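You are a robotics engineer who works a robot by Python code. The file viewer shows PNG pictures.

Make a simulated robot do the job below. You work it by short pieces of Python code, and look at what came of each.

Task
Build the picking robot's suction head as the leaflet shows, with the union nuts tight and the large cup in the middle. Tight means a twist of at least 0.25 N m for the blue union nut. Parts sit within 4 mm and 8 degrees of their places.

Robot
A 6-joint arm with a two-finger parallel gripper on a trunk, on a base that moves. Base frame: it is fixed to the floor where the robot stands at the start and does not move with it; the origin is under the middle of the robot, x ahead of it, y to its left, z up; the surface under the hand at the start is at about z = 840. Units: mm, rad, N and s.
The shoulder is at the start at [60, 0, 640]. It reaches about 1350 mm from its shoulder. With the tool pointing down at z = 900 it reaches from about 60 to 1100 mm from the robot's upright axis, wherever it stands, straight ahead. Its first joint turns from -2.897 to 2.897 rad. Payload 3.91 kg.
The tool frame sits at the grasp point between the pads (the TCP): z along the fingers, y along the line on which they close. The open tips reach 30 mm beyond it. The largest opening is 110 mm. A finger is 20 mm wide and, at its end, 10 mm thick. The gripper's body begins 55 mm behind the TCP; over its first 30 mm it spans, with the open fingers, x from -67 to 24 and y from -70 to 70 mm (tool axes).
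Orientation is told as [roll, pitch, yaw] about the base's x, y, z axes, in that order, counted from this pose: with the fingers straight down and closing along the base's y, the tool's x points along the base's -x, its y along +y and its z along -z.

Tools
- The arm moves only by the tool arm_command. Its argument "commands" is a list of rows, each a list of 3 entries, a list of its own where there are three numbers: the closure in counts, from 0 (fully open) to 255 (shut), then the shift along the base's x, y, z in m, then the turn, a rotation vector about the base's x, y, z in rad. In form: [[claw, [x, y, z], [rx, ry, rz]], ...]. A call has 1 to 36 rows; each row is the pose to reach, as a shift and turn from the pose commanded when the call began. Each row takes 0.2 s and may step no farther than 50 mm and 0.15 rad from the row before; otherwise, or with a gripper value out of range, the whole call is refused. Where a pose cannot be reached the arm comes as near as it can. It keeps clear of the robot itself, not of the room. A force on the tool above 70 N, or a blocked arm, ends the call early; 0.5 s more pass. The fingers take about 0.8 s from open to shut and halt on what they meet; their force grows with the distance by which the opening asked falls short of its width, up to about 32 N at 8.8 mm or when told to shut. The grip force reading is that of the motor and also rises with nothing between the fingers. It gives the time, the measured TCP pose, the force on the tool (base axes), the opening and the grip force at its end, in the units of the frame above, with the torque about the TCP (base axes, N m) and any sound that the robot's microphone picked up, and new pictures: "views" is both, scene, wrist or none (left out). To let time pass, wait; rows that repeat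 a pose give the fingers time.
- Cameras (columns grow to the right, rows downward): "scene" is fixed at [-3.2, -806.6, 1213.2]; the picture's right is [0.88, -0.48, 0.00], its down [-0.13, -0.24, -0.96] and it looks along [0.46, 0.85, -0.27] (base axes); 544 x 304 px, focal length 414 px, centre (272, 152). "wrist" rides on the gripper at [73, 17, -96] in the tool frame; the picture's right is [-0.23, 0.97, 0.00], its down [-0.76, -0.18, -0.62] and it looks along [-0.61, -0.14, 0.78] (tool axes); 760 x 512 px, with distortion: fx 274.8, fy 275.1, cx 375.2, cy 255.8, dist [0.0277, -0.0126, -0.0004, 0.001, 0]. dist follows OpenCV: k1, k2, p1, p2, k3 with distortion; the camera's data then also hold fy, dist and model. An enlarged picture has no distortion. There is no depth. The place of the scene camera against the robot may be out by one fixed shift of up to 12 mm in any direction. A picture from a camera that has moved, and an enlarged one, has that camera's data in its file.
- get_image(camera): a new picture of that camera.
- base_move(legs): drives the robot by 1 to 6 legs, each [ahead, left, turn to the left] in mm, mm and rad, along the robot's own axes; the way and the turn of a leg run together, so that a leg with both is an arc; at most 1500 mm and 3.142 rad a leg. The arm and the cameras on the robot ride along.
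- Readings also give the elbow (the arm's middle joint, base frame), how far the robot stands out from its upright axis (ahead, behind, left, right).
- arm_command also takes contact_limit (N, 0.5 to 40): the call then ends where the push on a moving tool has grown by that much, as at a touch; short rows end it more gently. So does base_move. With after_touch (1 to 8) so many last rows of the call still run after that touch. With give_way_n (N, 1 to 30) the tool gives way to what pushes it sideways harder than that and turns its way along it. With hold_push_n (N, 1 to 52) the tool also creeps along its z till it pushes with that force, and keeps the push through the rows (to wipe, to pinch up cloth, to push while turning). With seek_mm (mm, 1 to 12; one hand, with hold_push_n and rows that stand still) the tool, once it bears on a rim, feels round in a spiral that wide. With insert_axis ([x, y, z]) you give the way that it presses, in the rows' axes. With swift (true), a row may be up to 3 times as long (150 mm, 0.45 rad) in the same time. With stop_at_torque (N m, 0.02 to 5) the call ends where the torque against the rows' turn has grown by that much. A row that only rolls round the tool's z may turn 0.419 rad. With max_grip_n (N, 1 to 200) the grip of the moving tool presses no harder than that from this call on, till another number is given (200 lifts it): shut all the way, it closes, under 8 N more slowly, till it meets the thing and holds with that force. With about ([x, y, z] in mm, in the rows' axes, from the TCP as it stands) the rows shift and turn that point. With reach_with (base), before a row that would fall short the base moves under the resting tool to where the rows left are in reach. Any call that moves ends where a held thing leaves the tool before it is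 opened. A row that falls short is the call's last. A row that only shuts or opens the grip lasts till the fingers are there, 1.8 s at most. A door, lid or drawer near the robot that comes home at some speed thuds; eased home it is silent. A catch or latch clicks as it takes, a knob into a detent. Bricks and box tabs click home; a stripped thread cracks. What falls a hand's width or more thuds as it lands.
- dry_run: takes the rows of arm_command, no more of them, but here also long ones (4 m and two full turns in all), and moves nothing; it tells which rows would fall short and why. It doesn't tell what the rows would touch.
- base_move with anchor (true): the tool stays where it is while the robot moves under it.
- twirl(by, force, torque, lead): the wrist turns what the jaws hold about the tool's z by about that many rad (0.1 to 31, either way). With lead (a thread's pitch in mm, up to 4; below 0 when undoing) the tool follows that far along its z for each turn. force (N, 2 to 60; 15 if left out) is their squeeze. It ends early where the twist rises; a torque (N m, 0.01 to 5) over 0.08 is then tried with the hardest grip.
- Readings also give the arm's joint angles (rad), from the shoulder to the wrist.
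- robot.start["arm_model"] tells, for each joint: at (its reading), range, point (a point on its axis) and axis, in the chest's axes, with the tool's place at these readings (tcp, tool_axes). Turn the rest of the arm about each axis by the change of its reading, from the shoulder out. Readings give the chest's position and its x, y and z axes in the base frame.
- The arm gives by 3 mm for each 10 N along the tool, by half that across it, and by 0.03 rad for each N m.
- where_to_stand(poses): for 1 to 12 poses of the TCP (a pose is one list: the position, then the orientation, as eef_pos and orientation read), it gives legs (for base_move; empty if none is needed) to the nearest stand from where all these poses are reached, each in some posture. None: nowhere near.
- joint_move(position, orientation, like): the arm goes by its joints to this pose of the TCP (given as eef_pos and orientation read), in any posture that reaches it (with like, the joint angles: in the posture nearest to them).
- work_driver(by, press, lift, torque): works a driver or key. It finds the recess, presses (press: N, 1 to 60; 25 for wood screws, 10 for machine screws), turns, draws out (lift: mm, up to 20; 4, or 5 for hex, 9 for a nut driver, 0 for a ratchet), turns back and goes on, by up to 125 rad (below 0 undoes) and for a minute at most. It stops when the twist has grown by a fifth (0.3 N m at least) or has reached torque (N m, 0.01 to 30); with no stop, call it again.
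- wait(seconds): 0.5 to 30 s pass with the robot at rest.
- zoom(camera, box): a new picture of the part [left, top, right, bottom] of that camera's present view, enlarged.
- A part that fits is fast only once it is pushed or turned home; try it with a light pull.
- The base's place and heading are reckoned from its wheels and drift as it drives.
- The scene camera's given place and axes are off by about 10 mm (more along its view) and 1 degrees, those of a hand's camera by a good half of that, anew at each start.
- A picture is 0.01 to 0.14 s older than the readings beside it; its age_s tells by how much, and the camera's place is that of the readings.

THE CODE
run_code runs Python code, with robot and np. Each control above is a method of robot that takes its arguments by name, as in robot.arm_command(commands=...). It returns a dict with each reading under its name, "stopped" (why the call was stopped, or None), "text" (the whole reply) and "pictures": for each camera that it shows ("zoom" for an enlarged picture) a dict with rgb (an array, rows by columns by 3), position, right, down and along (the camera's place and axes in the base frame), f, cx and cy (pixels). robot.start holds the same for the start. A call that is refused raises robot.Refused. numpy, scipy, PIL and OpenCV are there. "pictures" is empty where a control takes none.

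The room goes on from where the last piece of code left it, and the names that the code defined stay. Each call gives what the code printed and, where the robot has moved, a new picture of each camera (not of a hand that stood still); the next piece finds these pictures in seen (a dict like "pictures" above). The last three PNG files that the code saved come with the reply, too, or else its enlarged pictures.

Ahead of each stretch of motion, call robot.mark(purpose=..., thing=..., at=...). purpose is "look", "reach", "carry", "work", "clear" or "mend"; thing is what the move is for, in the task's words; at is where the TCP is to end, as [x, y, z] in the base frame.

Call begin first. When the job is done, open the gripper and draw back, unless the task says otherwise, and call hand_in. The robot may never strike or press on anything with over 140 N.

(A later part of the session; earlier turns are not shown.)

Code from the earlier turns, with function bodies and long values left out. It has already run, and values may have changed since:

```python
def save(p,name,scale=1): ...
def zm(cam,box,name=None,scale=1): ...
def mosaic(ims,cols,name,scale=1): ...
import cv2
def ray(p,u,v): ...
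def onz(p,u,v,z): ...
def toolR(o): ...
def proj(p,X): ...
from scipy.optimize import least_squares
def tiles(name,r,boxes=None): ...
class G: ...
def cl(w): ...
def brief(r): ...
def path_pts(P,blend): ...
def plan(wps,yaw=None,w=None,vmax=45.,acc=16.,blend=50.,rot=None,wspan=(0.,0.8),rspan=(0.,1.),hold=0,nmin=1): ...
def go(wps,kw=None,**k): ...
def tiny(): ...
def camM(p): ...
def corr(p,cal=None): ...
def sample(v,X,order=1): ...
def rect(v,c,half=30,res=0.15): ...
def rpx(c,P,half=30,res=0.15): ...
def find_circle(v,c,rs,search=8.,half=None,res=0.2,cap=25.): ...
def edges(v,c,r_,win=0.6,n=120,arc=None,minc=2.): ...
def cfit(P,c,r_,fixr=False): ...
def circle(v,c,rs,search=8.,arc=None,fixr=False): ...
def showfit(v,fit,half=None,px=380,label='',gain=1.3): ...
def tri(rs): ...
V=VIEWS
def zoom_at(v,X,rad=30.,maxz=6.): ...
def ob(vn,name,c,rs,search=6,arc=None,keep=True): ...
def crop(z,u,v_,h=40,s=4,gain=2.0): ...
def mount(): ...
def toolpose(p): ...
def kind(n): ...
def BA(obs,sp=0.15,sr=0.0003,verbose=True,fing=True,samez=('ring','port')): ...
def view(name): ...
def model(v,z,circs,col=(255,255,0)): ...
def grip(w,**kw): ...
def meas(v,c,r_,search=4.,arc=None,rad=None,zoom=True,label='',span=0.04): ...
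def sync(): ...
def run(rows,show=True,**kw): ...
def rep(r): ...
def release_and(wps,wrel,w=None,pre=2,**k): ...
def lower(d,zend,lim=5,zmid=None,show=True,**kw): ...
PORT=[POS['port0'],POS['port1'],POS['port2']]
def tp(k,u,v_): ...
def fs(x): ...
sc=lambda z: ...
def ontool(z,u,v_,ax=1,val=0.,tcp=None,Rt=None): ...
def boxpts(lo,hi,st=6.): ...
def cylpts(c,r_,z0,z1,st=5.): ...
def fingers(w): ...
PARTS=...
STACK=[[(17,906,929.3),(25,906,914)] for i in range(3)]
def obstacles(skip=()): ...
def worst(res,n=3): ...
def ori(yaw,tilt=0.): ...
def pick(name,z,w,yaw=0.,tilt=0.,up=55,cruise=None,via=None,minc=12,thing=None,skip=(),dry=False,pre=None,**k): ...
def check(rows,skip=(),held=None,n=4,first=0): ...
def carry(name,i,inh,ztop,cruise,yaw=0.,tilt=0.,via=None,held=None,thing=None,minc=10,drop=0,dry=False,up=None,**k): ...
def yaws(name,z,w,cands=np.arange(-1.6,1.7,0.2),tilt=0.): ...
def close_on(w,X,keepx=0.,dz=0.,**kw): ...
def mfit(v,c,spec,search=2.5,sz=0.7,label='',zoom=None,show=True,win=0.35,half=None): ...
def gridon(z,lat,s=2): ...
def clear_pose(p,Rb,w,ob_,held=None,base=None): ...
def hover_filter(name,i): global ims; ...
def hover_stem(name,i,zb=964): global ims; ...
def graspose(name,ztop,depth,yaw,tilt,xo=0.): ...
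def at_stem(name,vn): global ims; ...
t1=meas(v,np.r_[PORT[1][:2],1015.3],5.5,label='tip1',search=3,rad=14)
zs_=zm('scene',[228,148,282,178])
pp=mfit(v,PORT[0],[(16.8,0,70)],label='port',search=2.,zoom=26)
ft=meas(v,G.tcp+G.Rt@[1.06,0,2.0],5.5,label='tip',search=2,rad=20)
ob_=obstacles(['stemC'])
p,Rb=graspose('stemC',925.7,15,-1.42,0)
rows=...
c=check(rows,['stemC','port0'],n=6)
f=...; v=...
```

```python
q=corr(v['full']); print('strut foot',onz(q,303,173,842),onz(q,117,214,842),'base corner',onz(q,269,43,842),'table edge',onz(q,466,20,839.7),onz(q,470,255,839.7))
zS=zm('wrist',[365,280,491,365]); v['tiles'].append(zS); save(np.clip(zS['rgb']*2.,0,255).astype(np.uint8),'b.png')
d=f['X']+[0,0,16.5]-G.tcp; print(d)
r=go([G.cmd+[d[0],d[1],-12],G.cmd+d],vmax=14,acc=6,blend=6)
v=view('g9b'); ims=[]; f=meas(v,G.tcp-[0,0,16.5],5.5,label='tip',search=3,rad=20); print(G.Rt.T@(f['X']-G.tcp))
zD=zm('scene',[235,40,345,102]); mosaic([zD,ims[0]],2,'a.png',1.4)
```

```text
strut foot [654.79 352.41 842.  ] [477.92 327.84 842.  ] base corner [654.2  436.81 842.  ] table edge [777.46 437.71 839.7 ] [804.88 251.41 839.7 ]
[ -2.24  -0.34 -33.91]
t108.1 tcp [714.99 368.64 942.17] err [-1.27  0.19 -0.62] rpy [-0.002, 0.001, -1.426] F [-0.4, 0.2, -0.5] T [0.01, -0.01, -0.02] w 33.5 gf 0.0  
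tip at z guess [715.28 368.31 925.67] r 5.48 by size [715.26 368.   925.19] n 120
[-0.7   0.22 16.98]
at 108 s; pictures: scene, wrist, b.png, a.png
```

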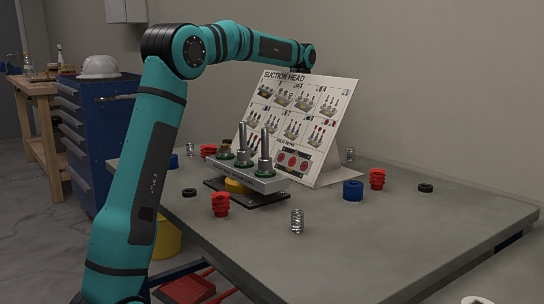

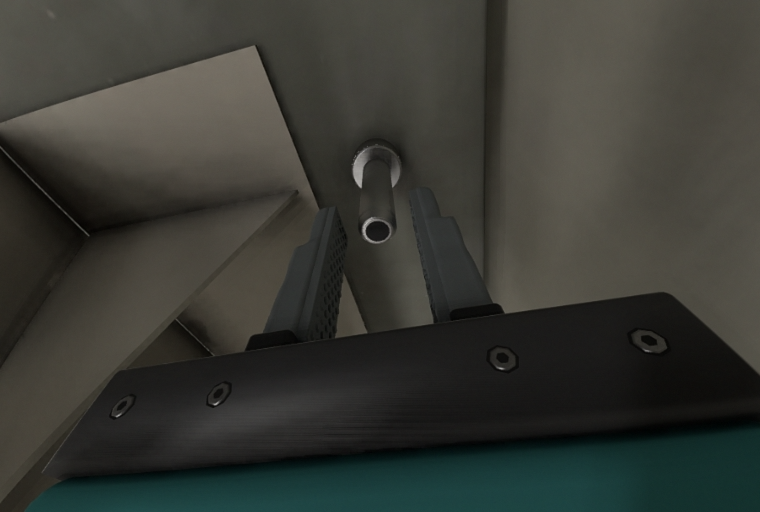

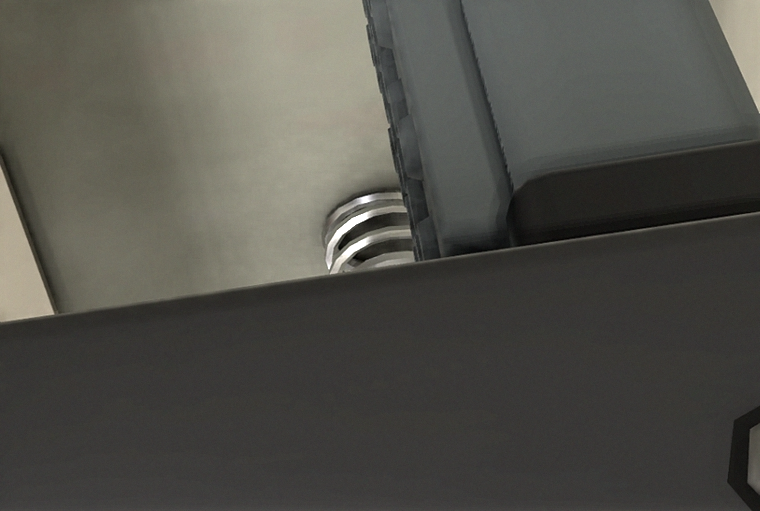

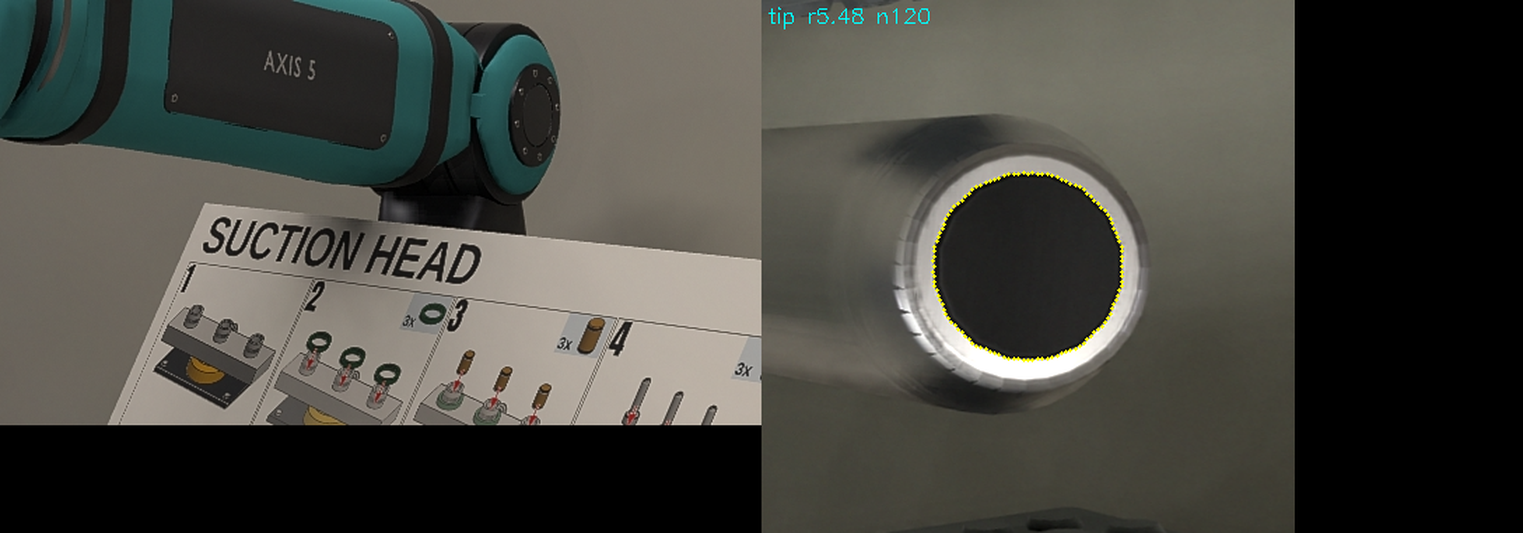

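```python
r,d=close_on(8,f['X'],keepx=None)
inh=np.array([-0.7,0,102.6])
r=carry('stemC',2,inh,964,1090,yaw=-0.3,held=(17,30,103),thing='stem',drop=35,up=1085,via=[[680,500,1115],[520,490,1110]],rspan=(.45,.9),blend=50,minc=9)
if r: hd,pp,ff=hover_stem('h9',2)
```

```text
t108.6 tcp [715.2  366.73 940.89] err [-1.06 -1.73 -1.9 ] rpy [-0.004, 0.001, -1.425] F [-0.2, 0.3, -0.1] T [0.02, 0.01, -0.03] w 16.8 gf 26.5  {'mean force': [0.04, -0.07, 0.1]}
22 rows; clearance upper arm-table 12 (row 6), forearm-leaflet 15 (row 0), body-leaflet 20 (row 0), held-lbase 32 (row 0)
t114.1 tcp [ 355.64  164.51 1064.19] err [-1.39 -1.13 -2.41] rpy [-0.002, -0.001, -0.304] F [-0.4, -0.2, -2.1] T [-0.02, -0.02, -0.03] w 16.8 gf 26.6  
tip at z guess [ 356.11  164.2  1047.39] r 5.51 by size [ 355.97  164.28 1047.63] n 120
head [355.64 164.84 979.2 ] inl 59/65
head foot [355.12 165.03 963.91] inl 46/47
port [357.06 163.8  928.86] inl 61/62
filter [356.31 165.04 939.66] inl 19/29
tip in hand [-0.38 -0.1  16.55] head in hand [ 0.16  0.44 84.98]
port-head [  1.42  -1.03 -50.35] filter-head [  0.66   0.2  -39.54] foot-head [ -0.52   0.2  -15.29] port in cmd frame [358.45 164.93 931.27]
at 114 s; pictures: scene, wrist, a.png
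```

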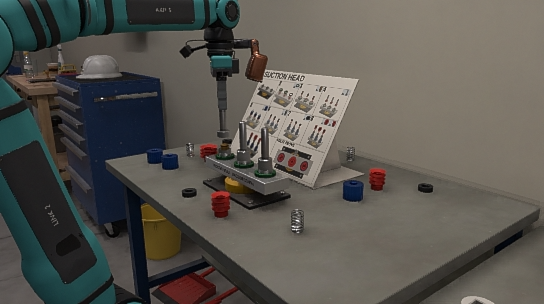

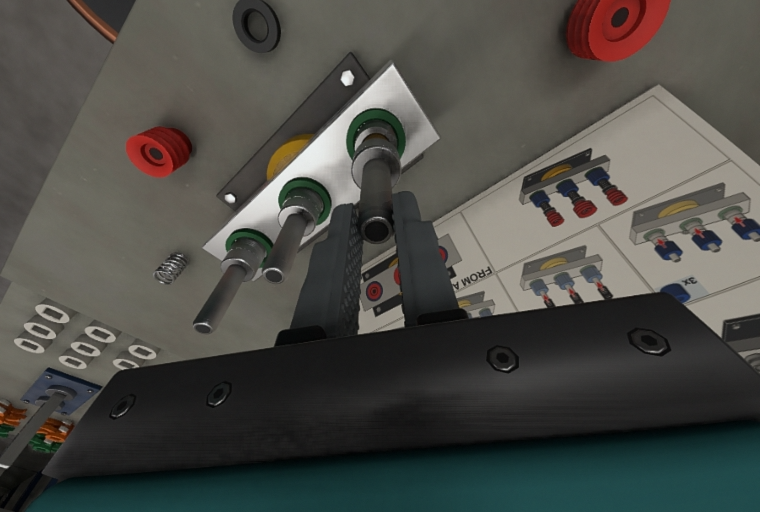

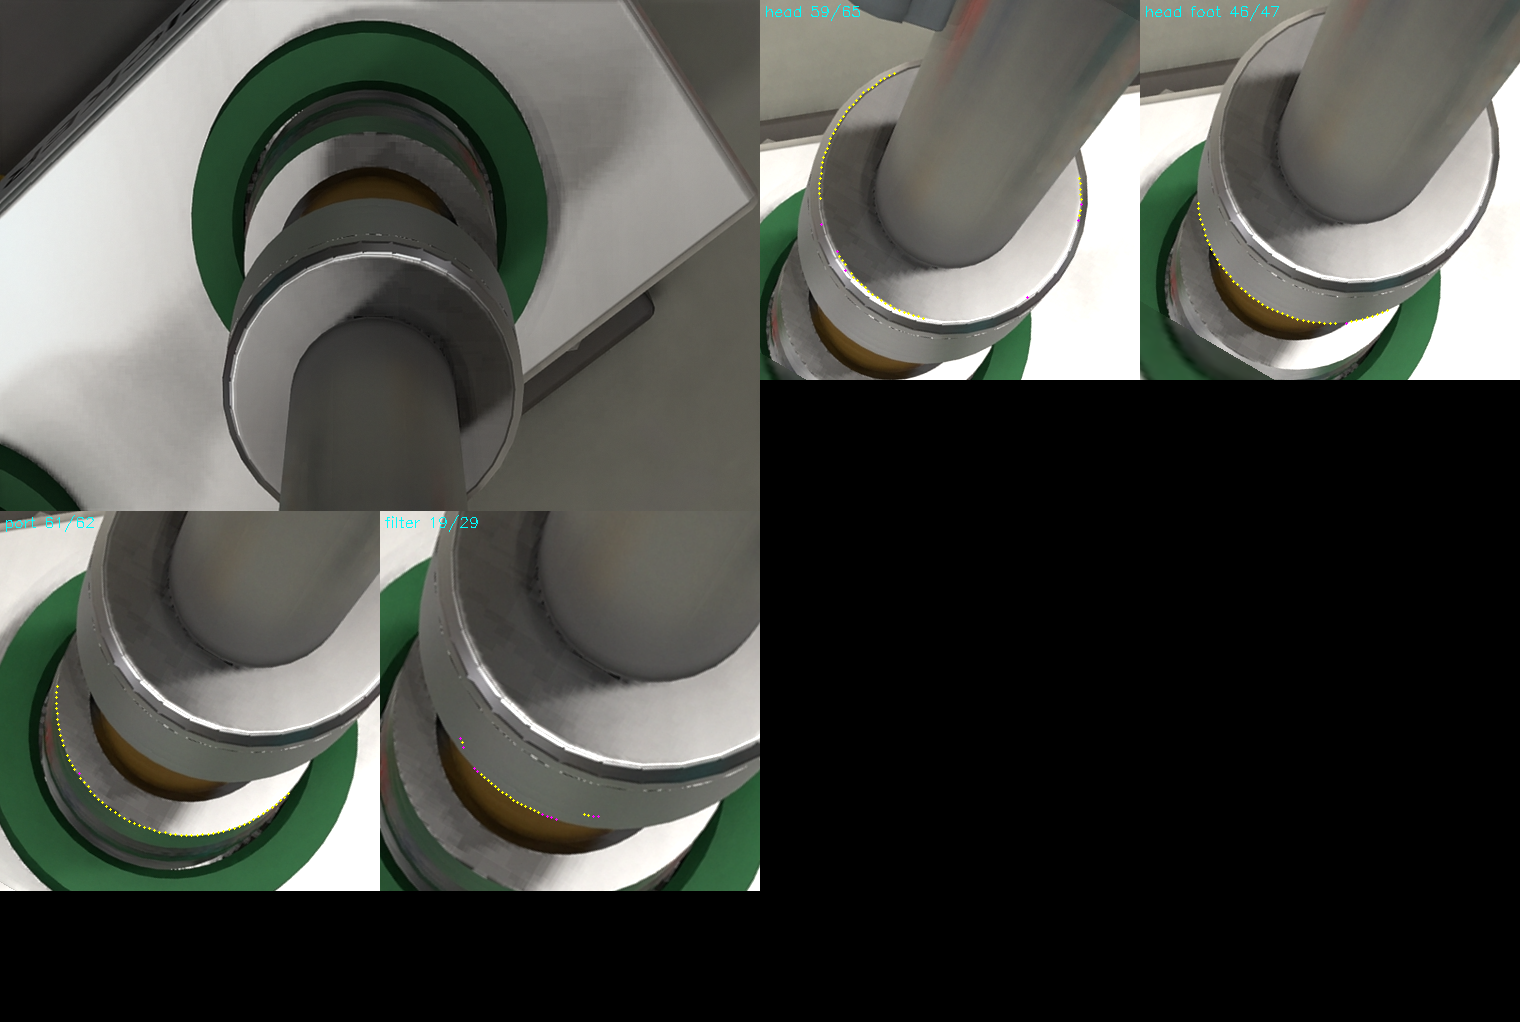

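```python
r=lower([1.0,-0.5],1029,lim=7,zmid=1058)
v=view('p9'); ims=[]
pp=mfit(v,PORT[2],[(16.8,0,70)],label='port',search=2.,zoom=26); ft=meas(v,G.tcp+G.Rt@[-.4,0,16.5],5.5,label='tip',search=2,rad=20); e=ft['X']-pp; print(e)
zs_=zm('scene',[212,140,282,179]); mosaic([v['tiles'][0],zs_],2,'b.png')
```

```text
t116.6 tcp [ 356.1   164.75 1032.26] err [-1.92 -0.39 -0.02] rpy [-0.001, -0.002, -0.305] F [0.3, 0.4, 0.1] T [0.04, -0.03, 0.0] w 16.8 gf 26.1 stopped in row 9: the force on the tool changed by as much as was aske 
port [356.16 164.53 929.98] inl 49/55
tip at z guess [ 356.47  164.54 1015.76] r 5.5 by size [ 356.43  164.57 1015.83] n 120
[ 0.27  0.03 85.85]
at 117 s; pictures: scene, wrist, b.png
```

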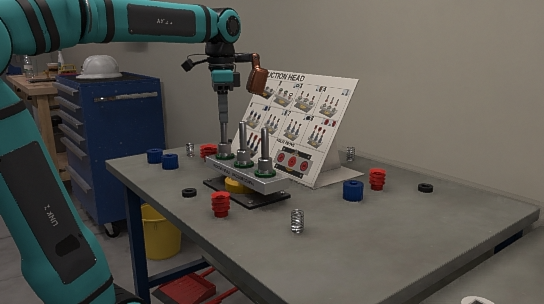

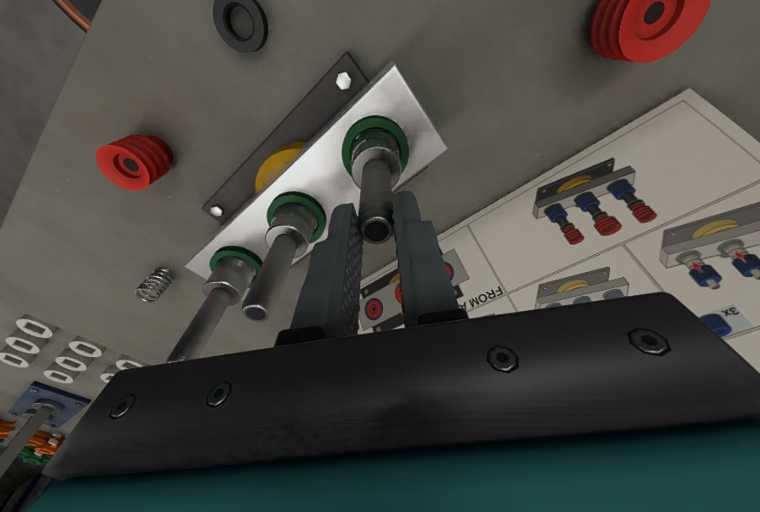

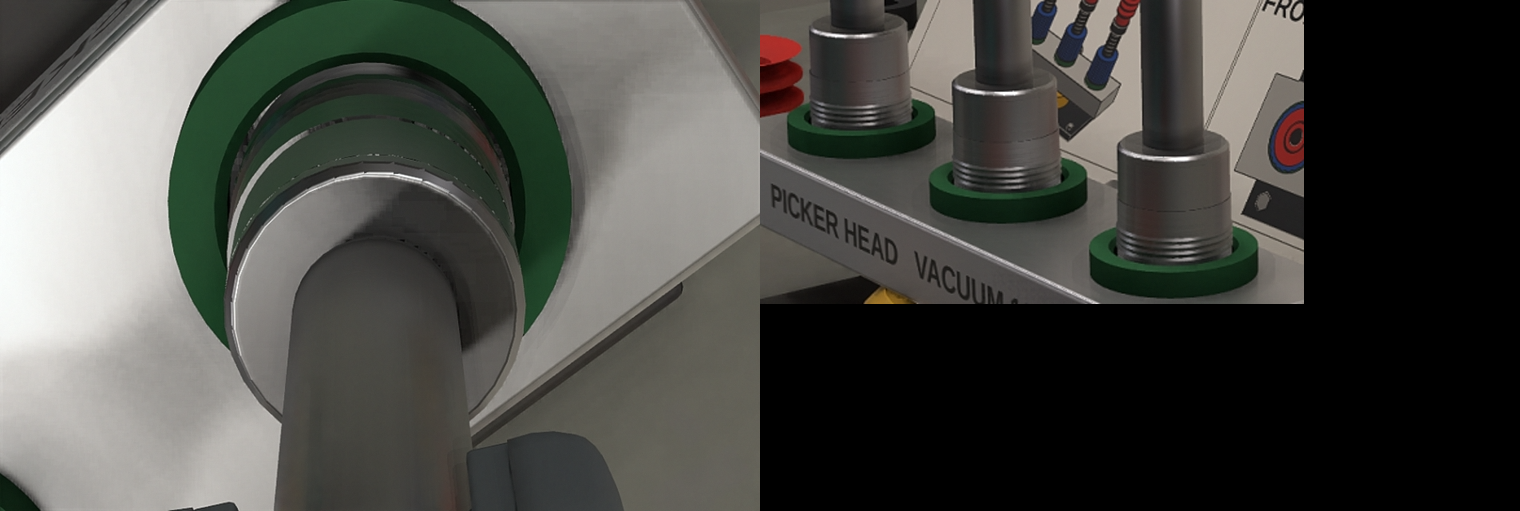

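```python
STACK[2]=[(17,906,945),(25,906,914),(9,945,1015.5)]
robot.mark(purpose='clear',thing='stem',at=[357,165,1068]); r=grip(32)
ims=[]
o=circle(V['v0'],[576,-96.4,876.2],np.arange(22,26,.25),2); print(o['r'],o['c']); ims.append(showfit(V['v0'],o,label='nutC'))
zN=zm('scene',[135,135,215,180]); VS={'tiles':[zN],'full':zN,'fix':sc}
for n in ('nutA','nutB'):
    im=np.clip(rect(VS,np.r_[PARTS[n][:2],876.2],38,0.2)*2.5,0,255).astype(np.uint8).copy(); cv2.drawMarker(im,(190,190),(255,255,0),cv2.MARKER_CROSS,20,1); ims.append(im)
mosaic(ims,3,'a.png')
```

```text
t117.2 tcp [ 355.7   164.31 1032.3 ] err [-2.32 -0.82  0.03] rpy [-0.001, -0.001, -0.305] F [-0.9, 0.0, 0.2] T [-0.02, 0.0, -0.02] w 32.0 gf 0.1  {'mean force': [0.22, 0.14, -0.21]}
23.3883210727691 [576.   -96.36 876.2 ]
at 117 s; pictures: scene, wrist, a.png
```

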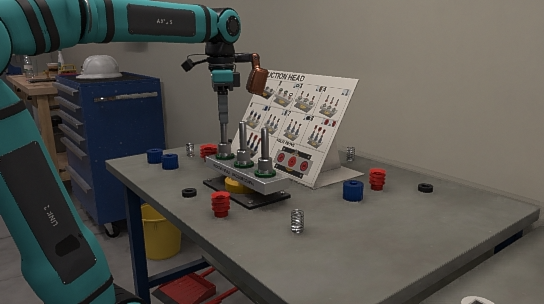

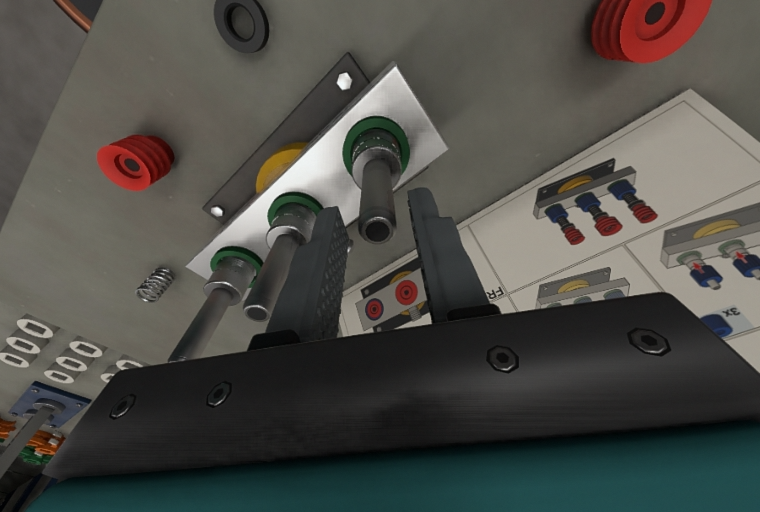

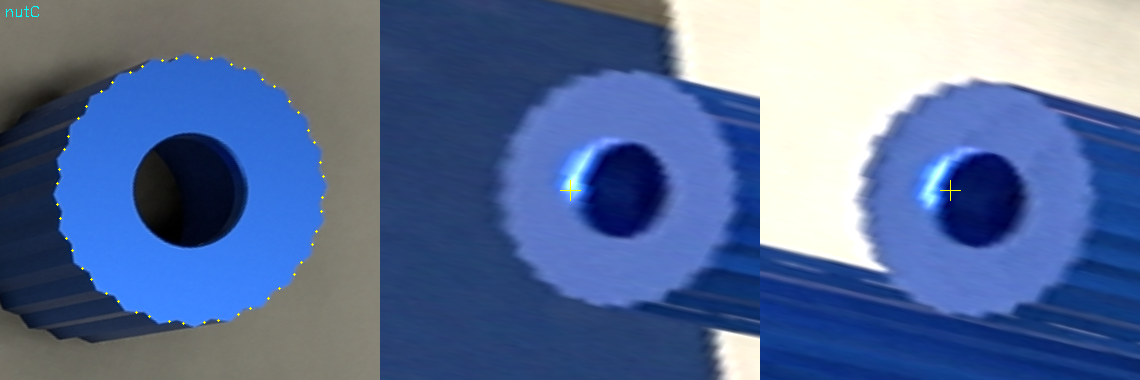

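```python
PARTS['nutA']=[233.4,439.4,24,876.2]; PARTS['nutB']=[258.8,358,24,876.2]; PARTS['nutC']=[576,-96.4,24,876.2]
r=pick('nutB',895,70,yaw=1.1,thing='blue union nut',skip=['port2'],up=42,minc=12,via=[[258.8,358,1010]],rspan=(.1,.8))
def at_nut(name,vn):
    global ims
    v=view(vn); ims=[]; f=meas(v,np.r_[PARTS[name][:2],876.2],10.1,label='hole',search=7,rad=32); print(G.Rt.T@(f['X']-G.tcp),G.Rt.T@(f['c']-G.tcp))
    mosaic([v['tiles'][0],np.hstack(ims)],2,'a.png'); return f
if r: f=at_nut('nutB','g10')
```

```text
18 rows; clearance fing-nutA 29 (row 17), fing-port1 48 (row 0), lamp-sprA 50 (row 17), lamp-port1 66 (row 0)
t121.5 tcp [259.35 359.23 893.86] err [ 0.55  1.23 -1.14] rpy [-0.004, -0.003, 1.091] F [0.2, 0.0, 0.6] T [0.01, -0.01, -0.03] w 70.2 gf 0.0  
hole at z guess [258.88 357.33 876.2 ] r 9.64 by size [260.96 359.76 871.19] n 110
[-1.15 -1.08 22.68] [ 1.94 -0.37 17.66]
at 122 s; pictures: scene, wrist, a.png
```

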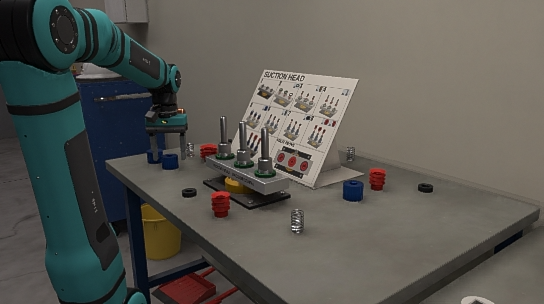

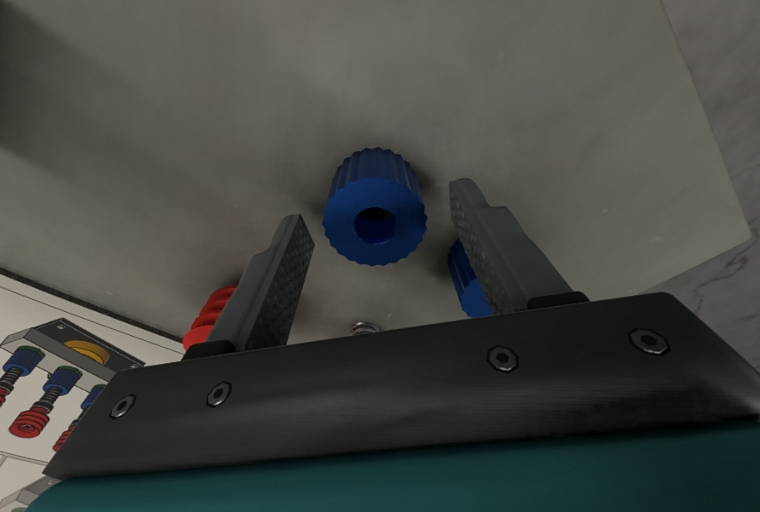

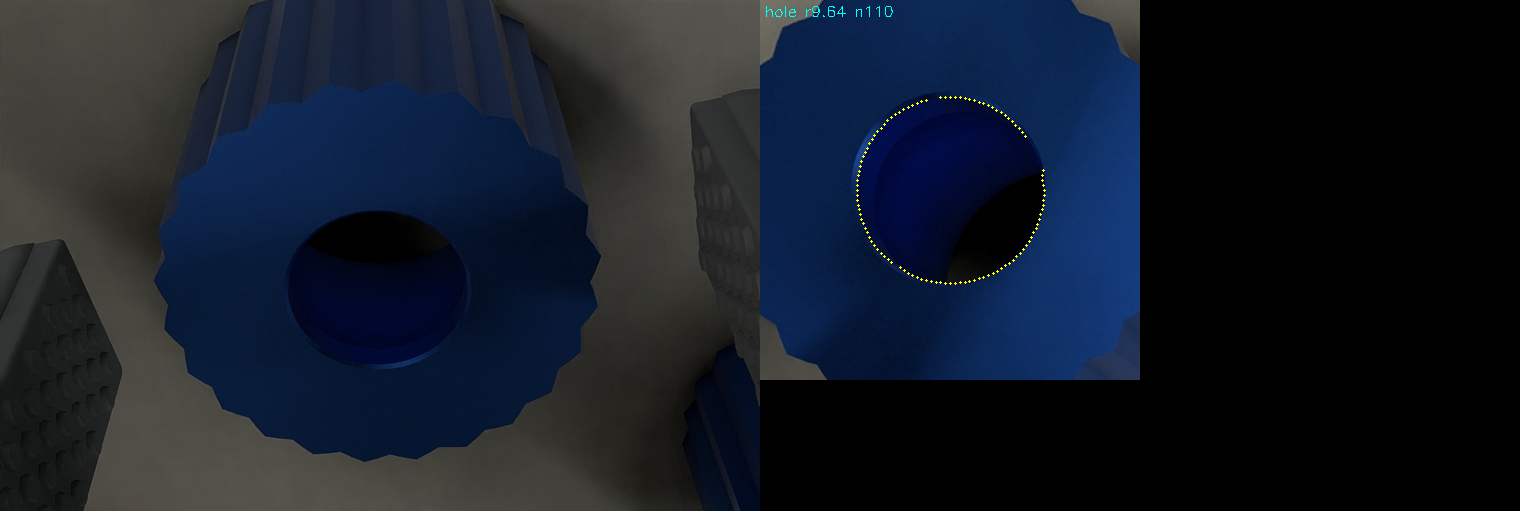

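```python
RN=23.4
def nutfit(v,c,search=3.,zoom=True,label='nut',arc=None):
    if zoom: zoom_at(v,c,31)
    c=np.array(c,float)
    if search>0: c,_,_=find_circle(v,c,[RN-.2,RN+.2],search)
    x=np.array([c[0],c[1],RN,0.,0.])
    for it in range(2):
        P=edges(v,np.r_[x[:2],c[2]],x[2],0.9,n=480,arc=arc,minc=1.5)
        def f_(x):
            th=np.arctan2(P[:,1]-x[1],P[:,0]-x[0]); return np.hypot(P[:,0]-x[0],P[:,1]-x[1])-x[2]-x[3]*np.cos(24*th)-x[4]*np.sin(24*th)
        x=least_squares(f_,x,loss='soft_l1',f_scale=0.2).x; x=least_squares(f_,x,loss='cauchy',f_scale=0.15).x
    inl=np.abs(f_(x))<0.3; fit=dict(c=np.r_[x[:2],c[2]],r=x[2],P=P[inl],n=int(inl.sum()),ph=np.arctan2(x[4],x[3])/24)
    o=corr(v['full'])['position']; fit['X']=o+(fit['c']-o)*RN/x[2]
    ims.append(showfit(v,fit,label=f"{label} r{x[2]:.2f} n{fit['n']}",gain=2)); print(label,fit['c'],'r',round(x[2],3),'amp',round(np.hypot(x[3],x[4]),2),'by size',fit['X'],fit['n']); return fit
ims=[]
nutfit(V['v0'],[576,-96.4,876.2],zoom=False); nutfit(V['v1'],[576,-96.4,876.2],zoom=False)
f=nutfit(v,f['c'],zoom=False); print(G.Rt.T@(f['X']-G.tcp))
mosaic(ims,3,'a.png')
```

```text
nut [576.02 -96.35 876.2 ] r 23.471 amp 0.45 by size [575.85 -95.76 877.31] 480
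nut [575.15 -94.98 876.2 ] r 23.442 amp 0.46 by size [574.65 -94.71 876.84] 430
nut [255.88 358.33 876.2 ] r 23.4 amp 0.0 by size [255.88 358.33 876.2 ] 0
[ 2.44  2.75 17.64]
at 122 s; pictures: a.png
```

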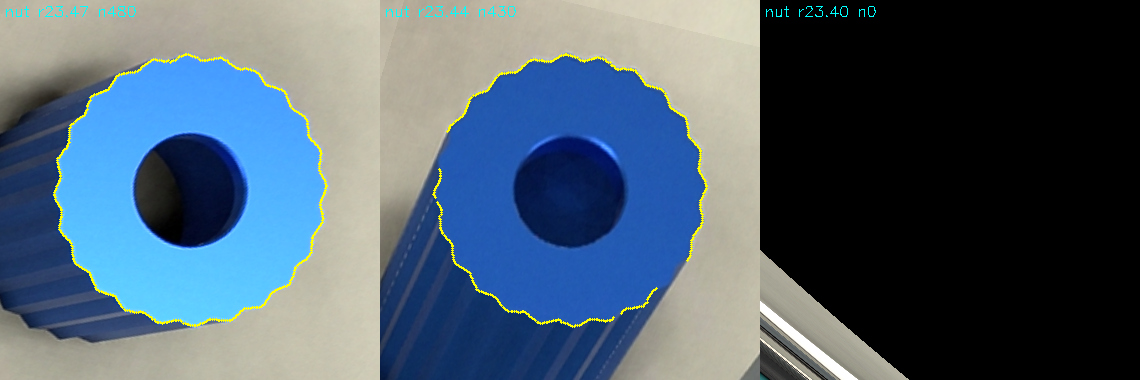

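```python
RN=23.45; v=V['g10']; ims=[]
f=nutfit(v,[258.9,357.8,876.2],zoom=False); e=G.Rt.T@(f['X']-G.tcp); print(e)
def hover_nut(name,i):
    global ims
    v=view(name); ims=[]
    fn=nutfit(v,G.tcp+G.Rt@inh,search=2)
    print('in hand',G.Rt.T@(fn['X']-G.tcp))
    ft=meas(v,np.r_[PORT[i][:2],1015.5],5.5,label='tip',search=3,rad=20)
    print('tip-nut',ft['X']-fn['X'],ft['c']-fn['X'],'tip in cmd frame',ft['X']-G.tcp+G.cmd)
    mosaic([v['tiles'][-1],np.hstack(ims)],2,'a.png'); return fn,ft
if f['n']>300:
    r,d=close_on(38,f['X'],keepx=0.)
    inh=np.array([0,0,e[2]])
    r=carry('nutB',2,inh,1015.5+22+36.5,1112,yaw=1.3,held=(24,18,56),thing='blue union nut',drop=115,up=1075)
    if r: fn,ft=hover_nut('h10',2)
else: mosaic(ims,3,'a.png')
```

```text
nut [259.05 357.55 876.2 ] r 23.3 amp 0.47 by size [259.33 357.88 875.52] 474
[ 1.25 -0.52 18.34]
t122.2 tcp [258.92 357.36 894.95] err [ 0.21  0.67 -0.05] rpy [-0.005, -0.002, 1.091] F [0.1, -1.1, -0.2] T [-0.03, 0.0, 0.02] w 47.1 gf 29.7  
13 rows; clearance fing-nutA 36 (row 0), held-nutA 39 (row 1), lamp-sprA 53 (row 0), held-port1 61 (row 12)
t125.3 tcp [ 357.41  164.77 1091.36] err [-0.28 -0.66 -0.99] rpy [0.001, 0.0, 1.291] F [-0.5, -1.0, -0.9] T [0.01, -0.01, -0.02] w 47.1 gf 28.7  
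nut [ 357.39  164.55 1073.01] r 23.482 amp 0.47 by size [ 357.35  164.47 1073.16] 391
in hand [ 0.3  -0.04 18.2 ]
tip at z guess [ 358.24  162.32 1015.5 ] r 4.79 by size [363.15 170.89 991.31] n 30
tip-nut [  5.8    6.42 -81.85] [  0.89  -2.15 -57.66] tip in cmd frame [363.43 171.55 992.3 ]
at 125 s; pictures: scene, wrist, a.png
```

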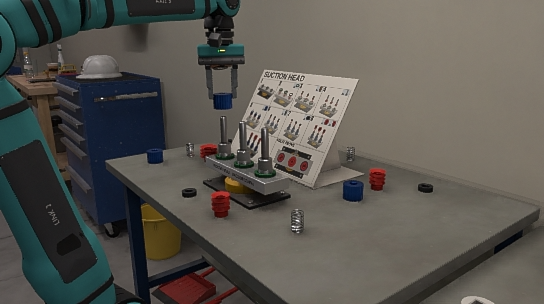

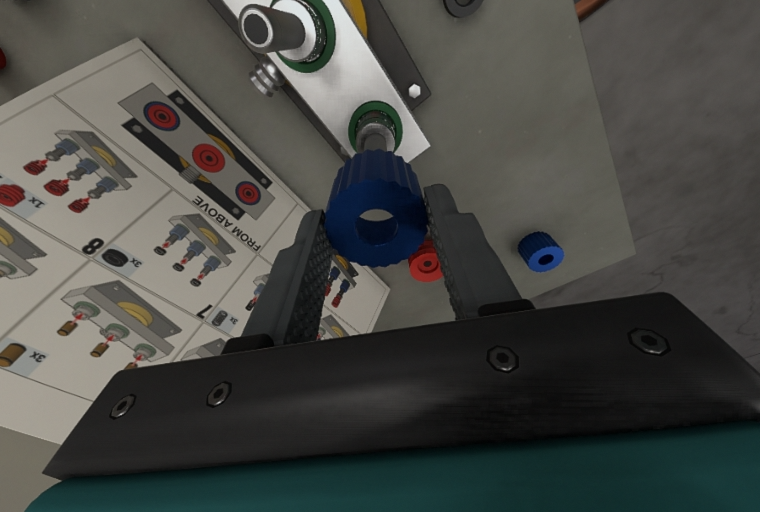

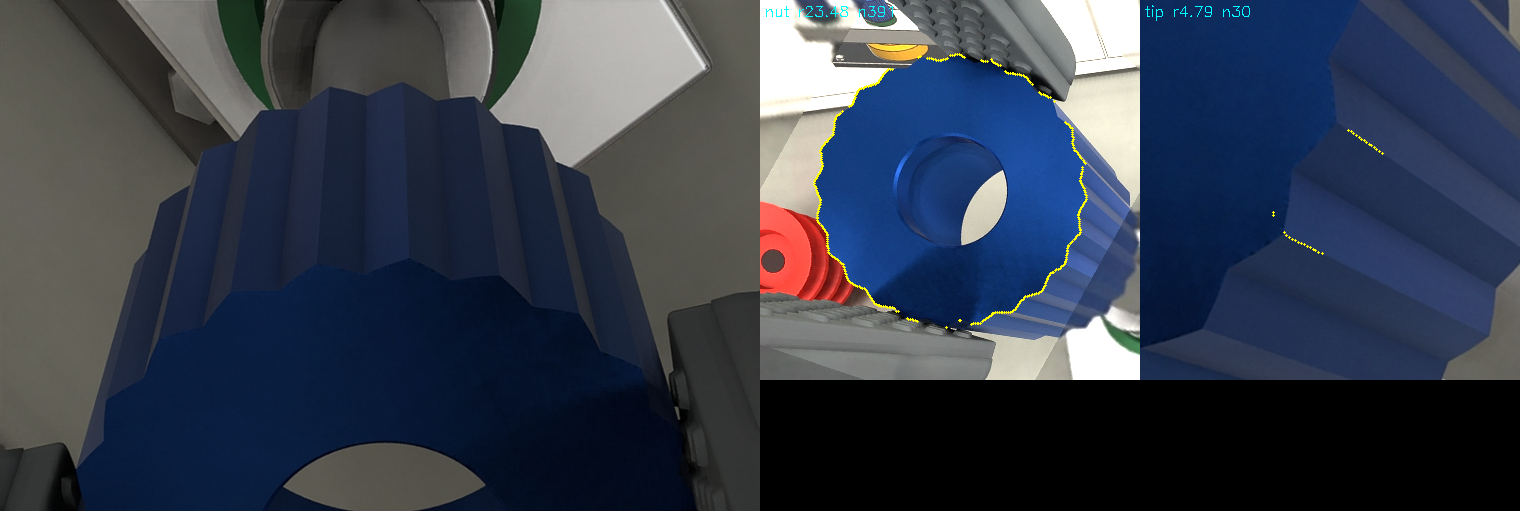

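```python
v=V['h10']; ims=[]
t1=meas(v,np.r_[PORT[1][:2],1015.5],5.5,label='tip1',search=3,rad=14)
hd=mfit(v,np.r_[PORT[2][:2],945.],[(15.2,0,100)],label='head',zoom=26,search=2,sz=0.4)
pp=mfit(v,PORT[2],[(16.8,0,60)],label='port',search=1.5,sz=0.4)
fa=nutfit(v,np.r_[PARTS['nutA'][:2],876.2],search=6); PARTS['nutA'][:2]=fa['c'][:2]
print('from tip1',t1['X']+PORT[2]-PORT[1]-fn['X'],'head',hd-fn['X'],'port',pp-fn['X'])
mosaic(ims,4,'a.png')
```

```text
tip1 at z guess [ 371.12   76.28 1015.5 ] r 5.43 by size [ 371.74   75.91 1013.31] n 120
head [357.17 165.37 944.8 ] inl 74/88
port [357.43 165.14 929.25] inl 47/47
nut [233.31 439.7  876.2 ] r 23.47 amp 0.46 by size [233.39 439.41 876.46] 443
from tip1 [  0.54   0.46 -59.93] head [  -0.18    0.9  -128.36] port [   0.08    0.67 -143.91]
at 125 s; pictures: a.png
```

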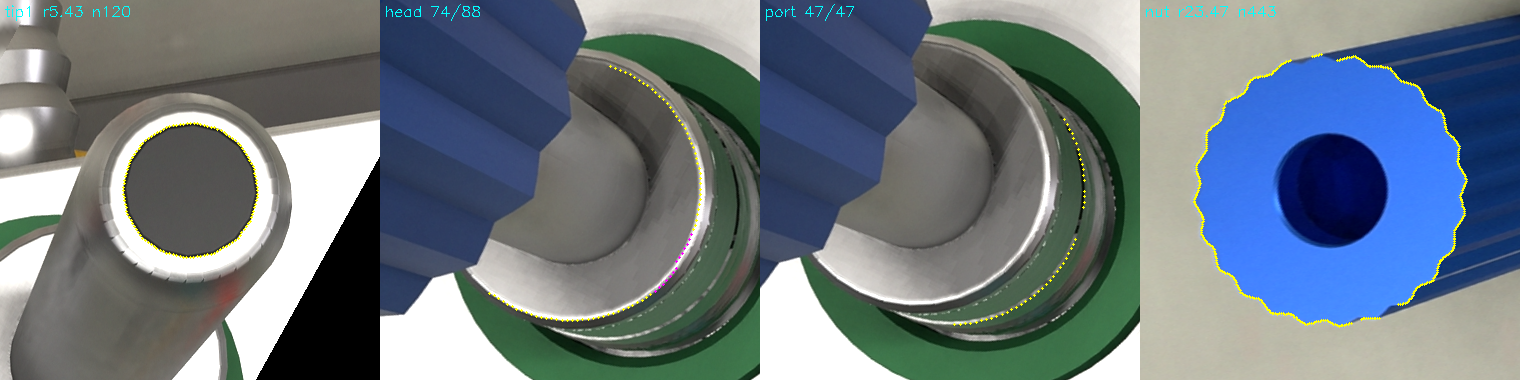

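```python
r=lower([0.15,0.65],969,lim=6,zmid=1080)
v=view('p10'); ims=[]
fn=nutfit(v,G.tcp+G.Rt@[.3,0,18.2],search=2,arc=None); print('in hand',G.Rt.T@(fn['X']-G.tcp))
zs_=zm('scene',[190,105,300,175]); mosaic([v['tiles'][0],zs_],2,'b.png')
```

```text
t131.0 tcp [356.46 167.13 976.21] err [-1.38  1.05  0.01] rpy [0.001, 0.002, 1.289] F [-0.5, -2.6, 1.1] T [-0.04, -0.01, -0.05] w 47.1 gf 29.1 stopped in row 26: the force on the tool changed by as much as was ask 
nut [356.2  166.21 958.01] r 23.44 amp 0.47 by size [356.21 166.23 957.97] 350
in hand [ 0.89 -0.02 18.24]
at 131 s; pictures: scene, wrist, b.png
```

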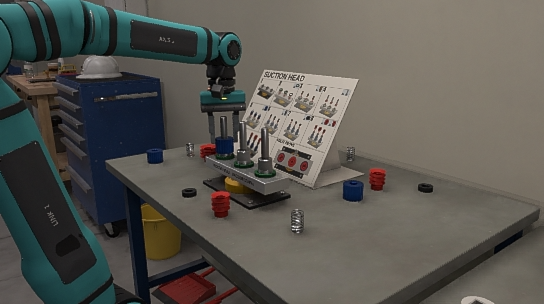

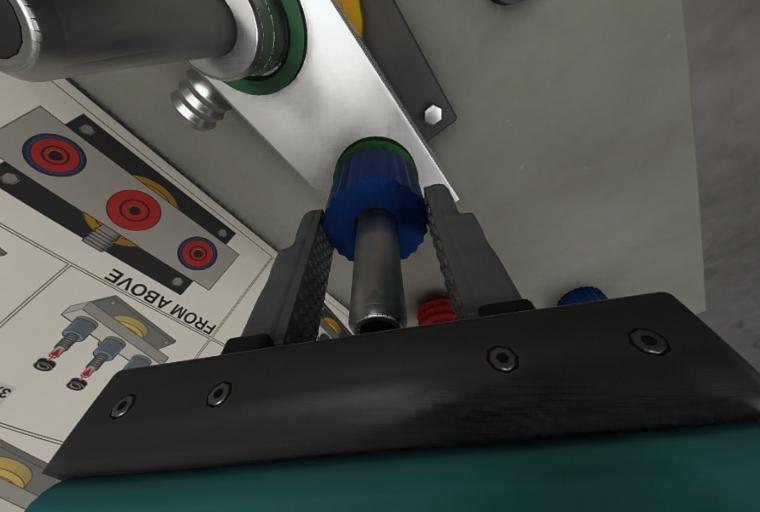

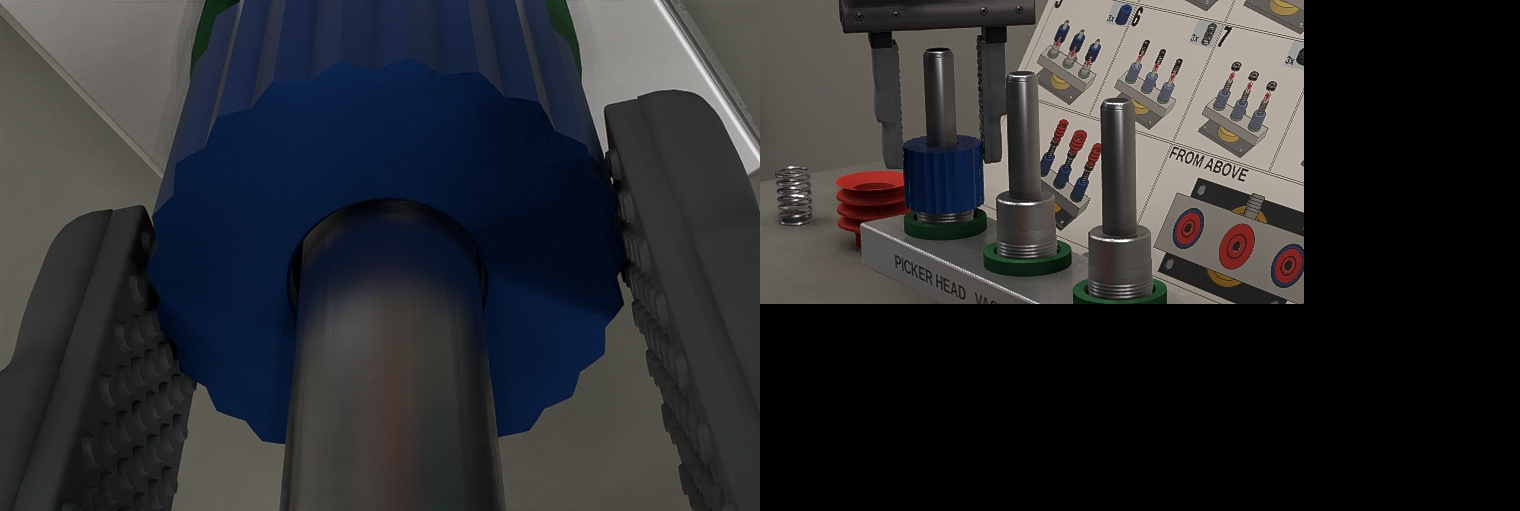

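```python
robot.mark(purpose='work',thing='blue union nut',at=[357.7,165.4,968])
r=run([[G.claw,[0,-0.0007,-0.0004],[0,0,0]]])
def twirl(**k):
    r=robot.twirl(**k); G.r=r; sync(); G.claw=cl(r['grip_width'])
    G.R=ori(G.Rm.as_euler('xyz')[2]); G.cmd[2]=G.tcp[2]
    print(r['text'].split('time_s')[0][:400]); rep(r); print(r['joint angles'],r.get("joints allow a turn about the tool's z of")); return r
r=twirl(by=1.5,lead=2.0,force=20,torque=0.35)
print(r['text'])
```

```text
t131.2 tcp [356.4  167.16 976.24] err [-1.44  1.78  0.44] rpy [0.0, 0.002, 1.289] F [0.7, 0.8, 0.1] T [-0.01, -0.02, -0.06] w 47.1 gf 28.1  

t137.5 tcp [358.07 165.34 975.6 ] err [ 0.23 -0.04  0.  ] rpy [0.001, 0.001, -0.202] F [1.1, -0.3, -0.1] T [0.01, 0.01, 0.0] w 71.1 gf 0.2  {'mean force': [0.42, 0.09, 0.07], 'fingers rolled': 1.501, 'strokes': 2}
[-0.449, -0.365, 0.0, 2.072, -0.002, 1.435, 0.651] None
time_s: 137.5
eef_pos: [357.2, 163.7, 975.7]
orientation: [-0.002, -0.001, -0.202]
ft_force: [1.1, -0.3, -0.1]
mean force: [0.42, 0.09, 0.07]
torque: [0.01, 0.01, 0.0]
grip_width: 71.1
grasp_force: 0.2
joint angles: [-0.449, -0.365, 0.0, 2.072, -0.002, 1.435, 0.651]
elbow: [-138.6, -75.5, 1210.2]
robot x, y, heading: [-49.3, 3.0, -0.0]
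stands out: [525.0, 305.0, 305.0, 305.0]
chest position: [13.6, -0.2, 639.6]
chest axes: [[1.0, 0.0, -0.0012], [0.0, 1.0, -0.0001], [0.0012, 0.0001, 1.0]]
fingers rolled: 1.501
strokes: 2
at 138 s; pictures: scene, wrist
```

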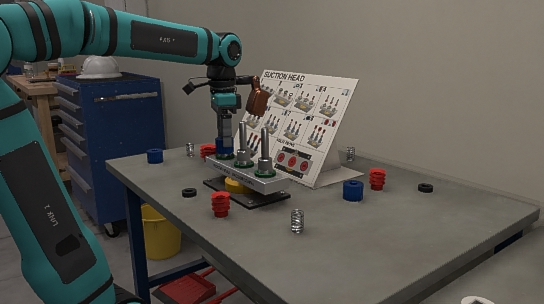

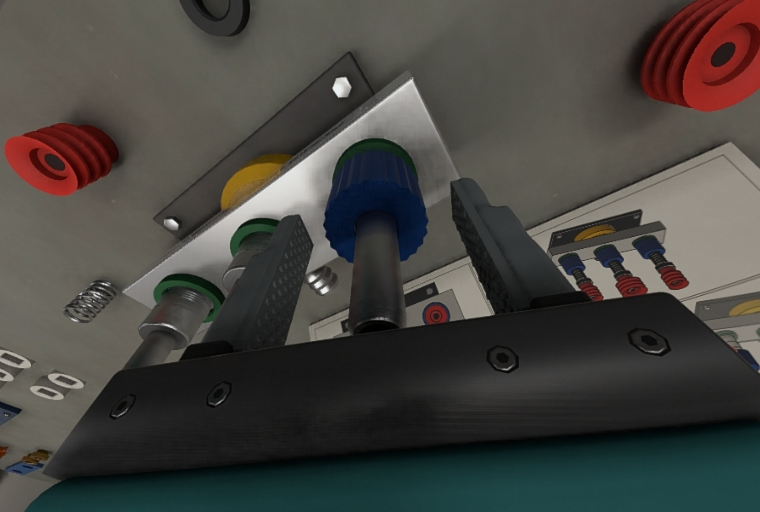

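```python
zs_old=zs_; zs_=zm('scene',[190,105,300,175])
def blue_bottom(z,i):
    """height of the nut's lower rim at its front, from a scene picture"""
    q=sc(z); o=q['position']; c=PORT[i]; dv=o[:2]-c[:2]; az=np.arctan2(dv[1],dv[0]); out=[]
    zz=np.arange(905,935,0.05)
    for a_ in np.radians(np.arange(-30,31,3)):
        X=np.c_[np.full(len(zz),c[0]+23.6*np.cos(az+a_)),np.full(len(zz),c[1]+23.6*np.sin(az+a_)),zz]
        I=sample({'tiles':[z],'fix':sc},X); b=I[:,2]-np.maximum(I[:,0],I[:,1]); hi=np.nanmedian(b[-100:])
        k=np.where(b<hi/2)[0]
        if len(k) and hi>8: out.append(zz[k[-1]])
    return np.median(out) if out else None
print(blue_bottom(zs_old,2),blue_bottom(zs_,2))
v=view('t1'); ims=[]; fn2=nutfit(v,G.tcp+G.Rt@[0,0,18.2],search=2); print(G.Rt.T@(fn2['X']-G.tcp),fn['ph'],fn2['ph'],(fn['ph']-1.5-fn2['ph'])%(2*np.pi/24))
mosaic([zs_old,zs_],2,'a.png',1.4)
```

```text
921.2999999999852 920.8499999999856
nut [357.99 164.96 957.4 ] r 23.583 amp 0.48 by size [357.64 165.12 958.  ] 378
[ 0.35 -0.31 17.6 ] -0.06795988389693486 0.010769534978694656 0.2538662957184163
at 138 s; pictures: a.png
```

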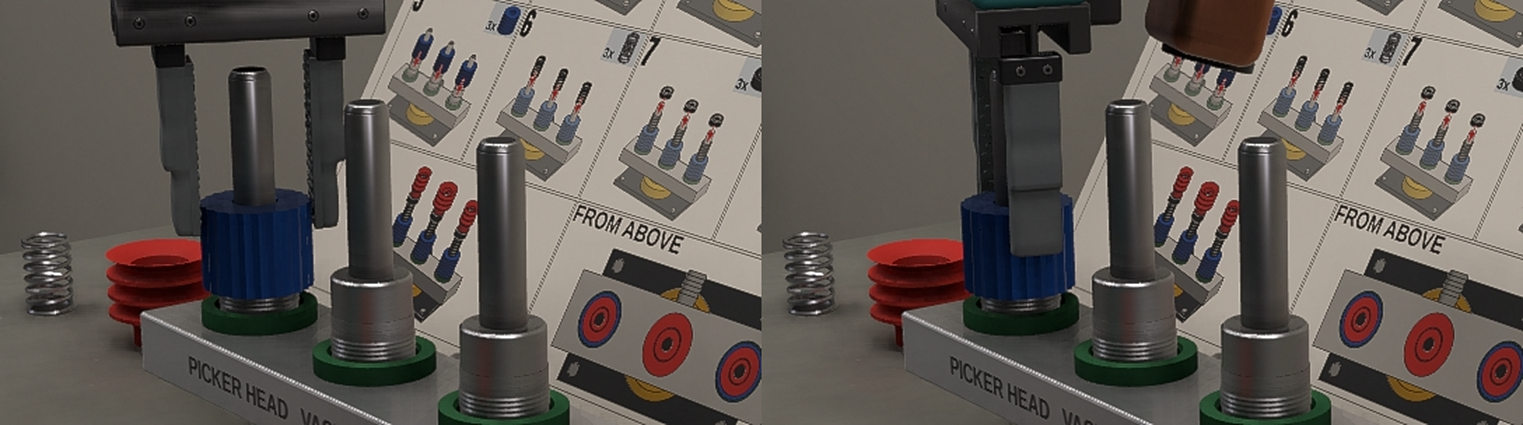

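```python
G.yaw=-0.202
def roll_rows(dy,claw,dz=0.,dxy=(0,0),step=0.41,ease=True):
    n=max(1,int(np.ceil(abs(dy)/step+(0.9 if ease else 0))))
    prof=np.ones(n)
    if ease and n>2: prof[0]=prof[-1]=0.55
    fr=np.cumsum(prof)/prof.sum()
    return [[claw,[dxy[0]*f_/1000,dxy[1]*f_/1000,dz*f_/1000],[0,0,dy*f_]] for f_ in fr]
def roll(dy,claw,dz=0.,dxy=(0,0),pre=None,step=0.41,show=True,**kw):
    rows=(pre or [])+roll_rows(dy,claw,dz,dxy,step); y0=G.yaw; c0=G.cmd.copy()
    r=robot.arm_command(commands=rows,**kw); G.r=r; sync(); G.claw=claw
    if r['stopped']:
        ym=G.Rm.as_euler('xyz')[2]; lo,hi=sorted([y0,y0+dy])
        ym=min([ym+2*np.pi*k for k in(-1,0,1)],key=lambda a:max(lo-a,a-hi,0)); f_=(ym-y0)/dy
    else: f_=1.
    G.yaw=y0+dy*f_; G.cmd=c0+np.r_[dxy,dz]*f_; G.R=ori(G.yaw)
    if show: rep(r)
    return r
rows=roll_rows(3.5,cl(56)); print(len(rows),robot.dry_run(commands=rows)['text'][:200])
r=roll(3.5,cl(56)); print(r['joint angles'],G.yaw)
v=view('t2'); ims=[]; fn2=nutfit(v,G.tcp+G.Rt@[0,0,18.0],search=2); print(G.Rt.T@(fn2['X']-G.tcp),fn2['X']-G.tcp)
tiny()
```

```text
10 every row is in reach
t140.3 tcp [357.19 164.49 975.5 ] err [-0.65 -0.9  -0.1 ] rpy [-0.002, -0.002, -2.989] F [-0.7, -0.3, 0.4] T [-0.01, 0.02, -0.01] w 56.4 gf 0.0  
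[-0.445, -0.365, 0.0, 2.072, 0.002, 1.436, -2.848] 3.298
nut [356.73 164.56 957.5 ] r 23.444 amp 0.48 by size [356.72 164.56 957.47] 386
[-0.42 -0.12 18.03] [ -0.48   0.08 -18.03]
at 140 s; pictures: scene, wrist, n.png
```

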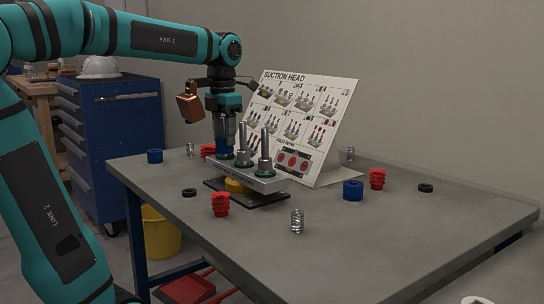

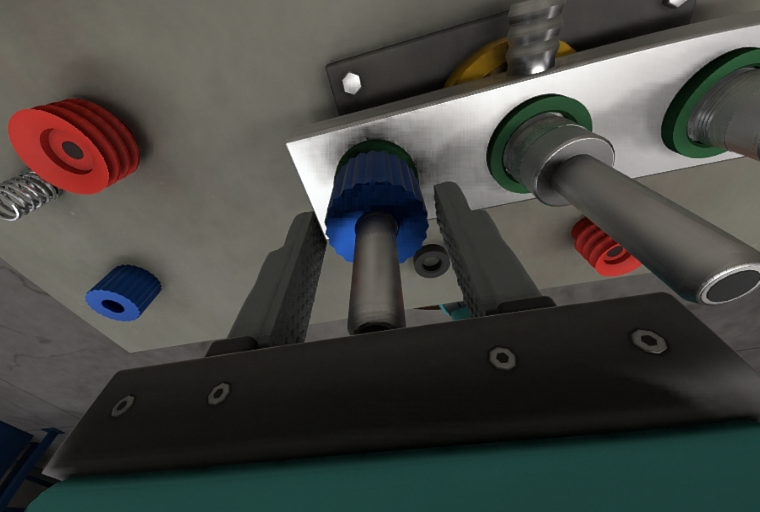

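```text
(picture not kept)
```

```python
PITCH=2.0
def stroke(y1,tq=0.2,w=42,step=0.41,dxy=(0,0),show=True):
    if G.claw<cl(46):
        rows=[[cl(w),[dxy[0]/1000,dxy[1]/1000,0],[0,0,0]]]
        if any(dxy): rows=rows+[rows[0]]
        r=robot.arm_command(commands=rows); G.claw=cl(w); G.cmd=G.cmd+np.r_[dxy,0]
    dy=y1-G.yaw
    return roll(dy,cl(w),dz=PITCH*dy/2/np.pi,step=step,stop_at_torque=tq,show=show)
def back(y0,show=False):
    robot.arm_command(commands=[[cl(56),[0,0,0],[0,0,0]]]); G.claw=cl(56)
    return roll(y0-G.yaw,cl(56),show=show)
def nut_h(i):
    z=zm('scene',[205,135,285,180]); G.nz=z; return blue_bottom(z,i)
h0=nut_h(2)
r=stroke(-0.65,dxy=(-0.45,0)); h1=nut_h(2); print(h0,h1,G.yaw,(h0-h1)/3.95*2*np.pi)
save(G.nz,'a.png')
```

```text
t143.7 tcp [356.85 163.77 975.01] err [-0.54 -1.61  0.66] rpy [-0.002, -0.004, -0.655] F [2.8, -0.2, 0.3] T [-0.02, -0.01, 0.06] w 47.3 gf 18.9  
920.7999999999856 919.5499999999868 -0.6499999999999999 1.9883497807512254
at 144 s; pictures: scene, wrist, a.png
```

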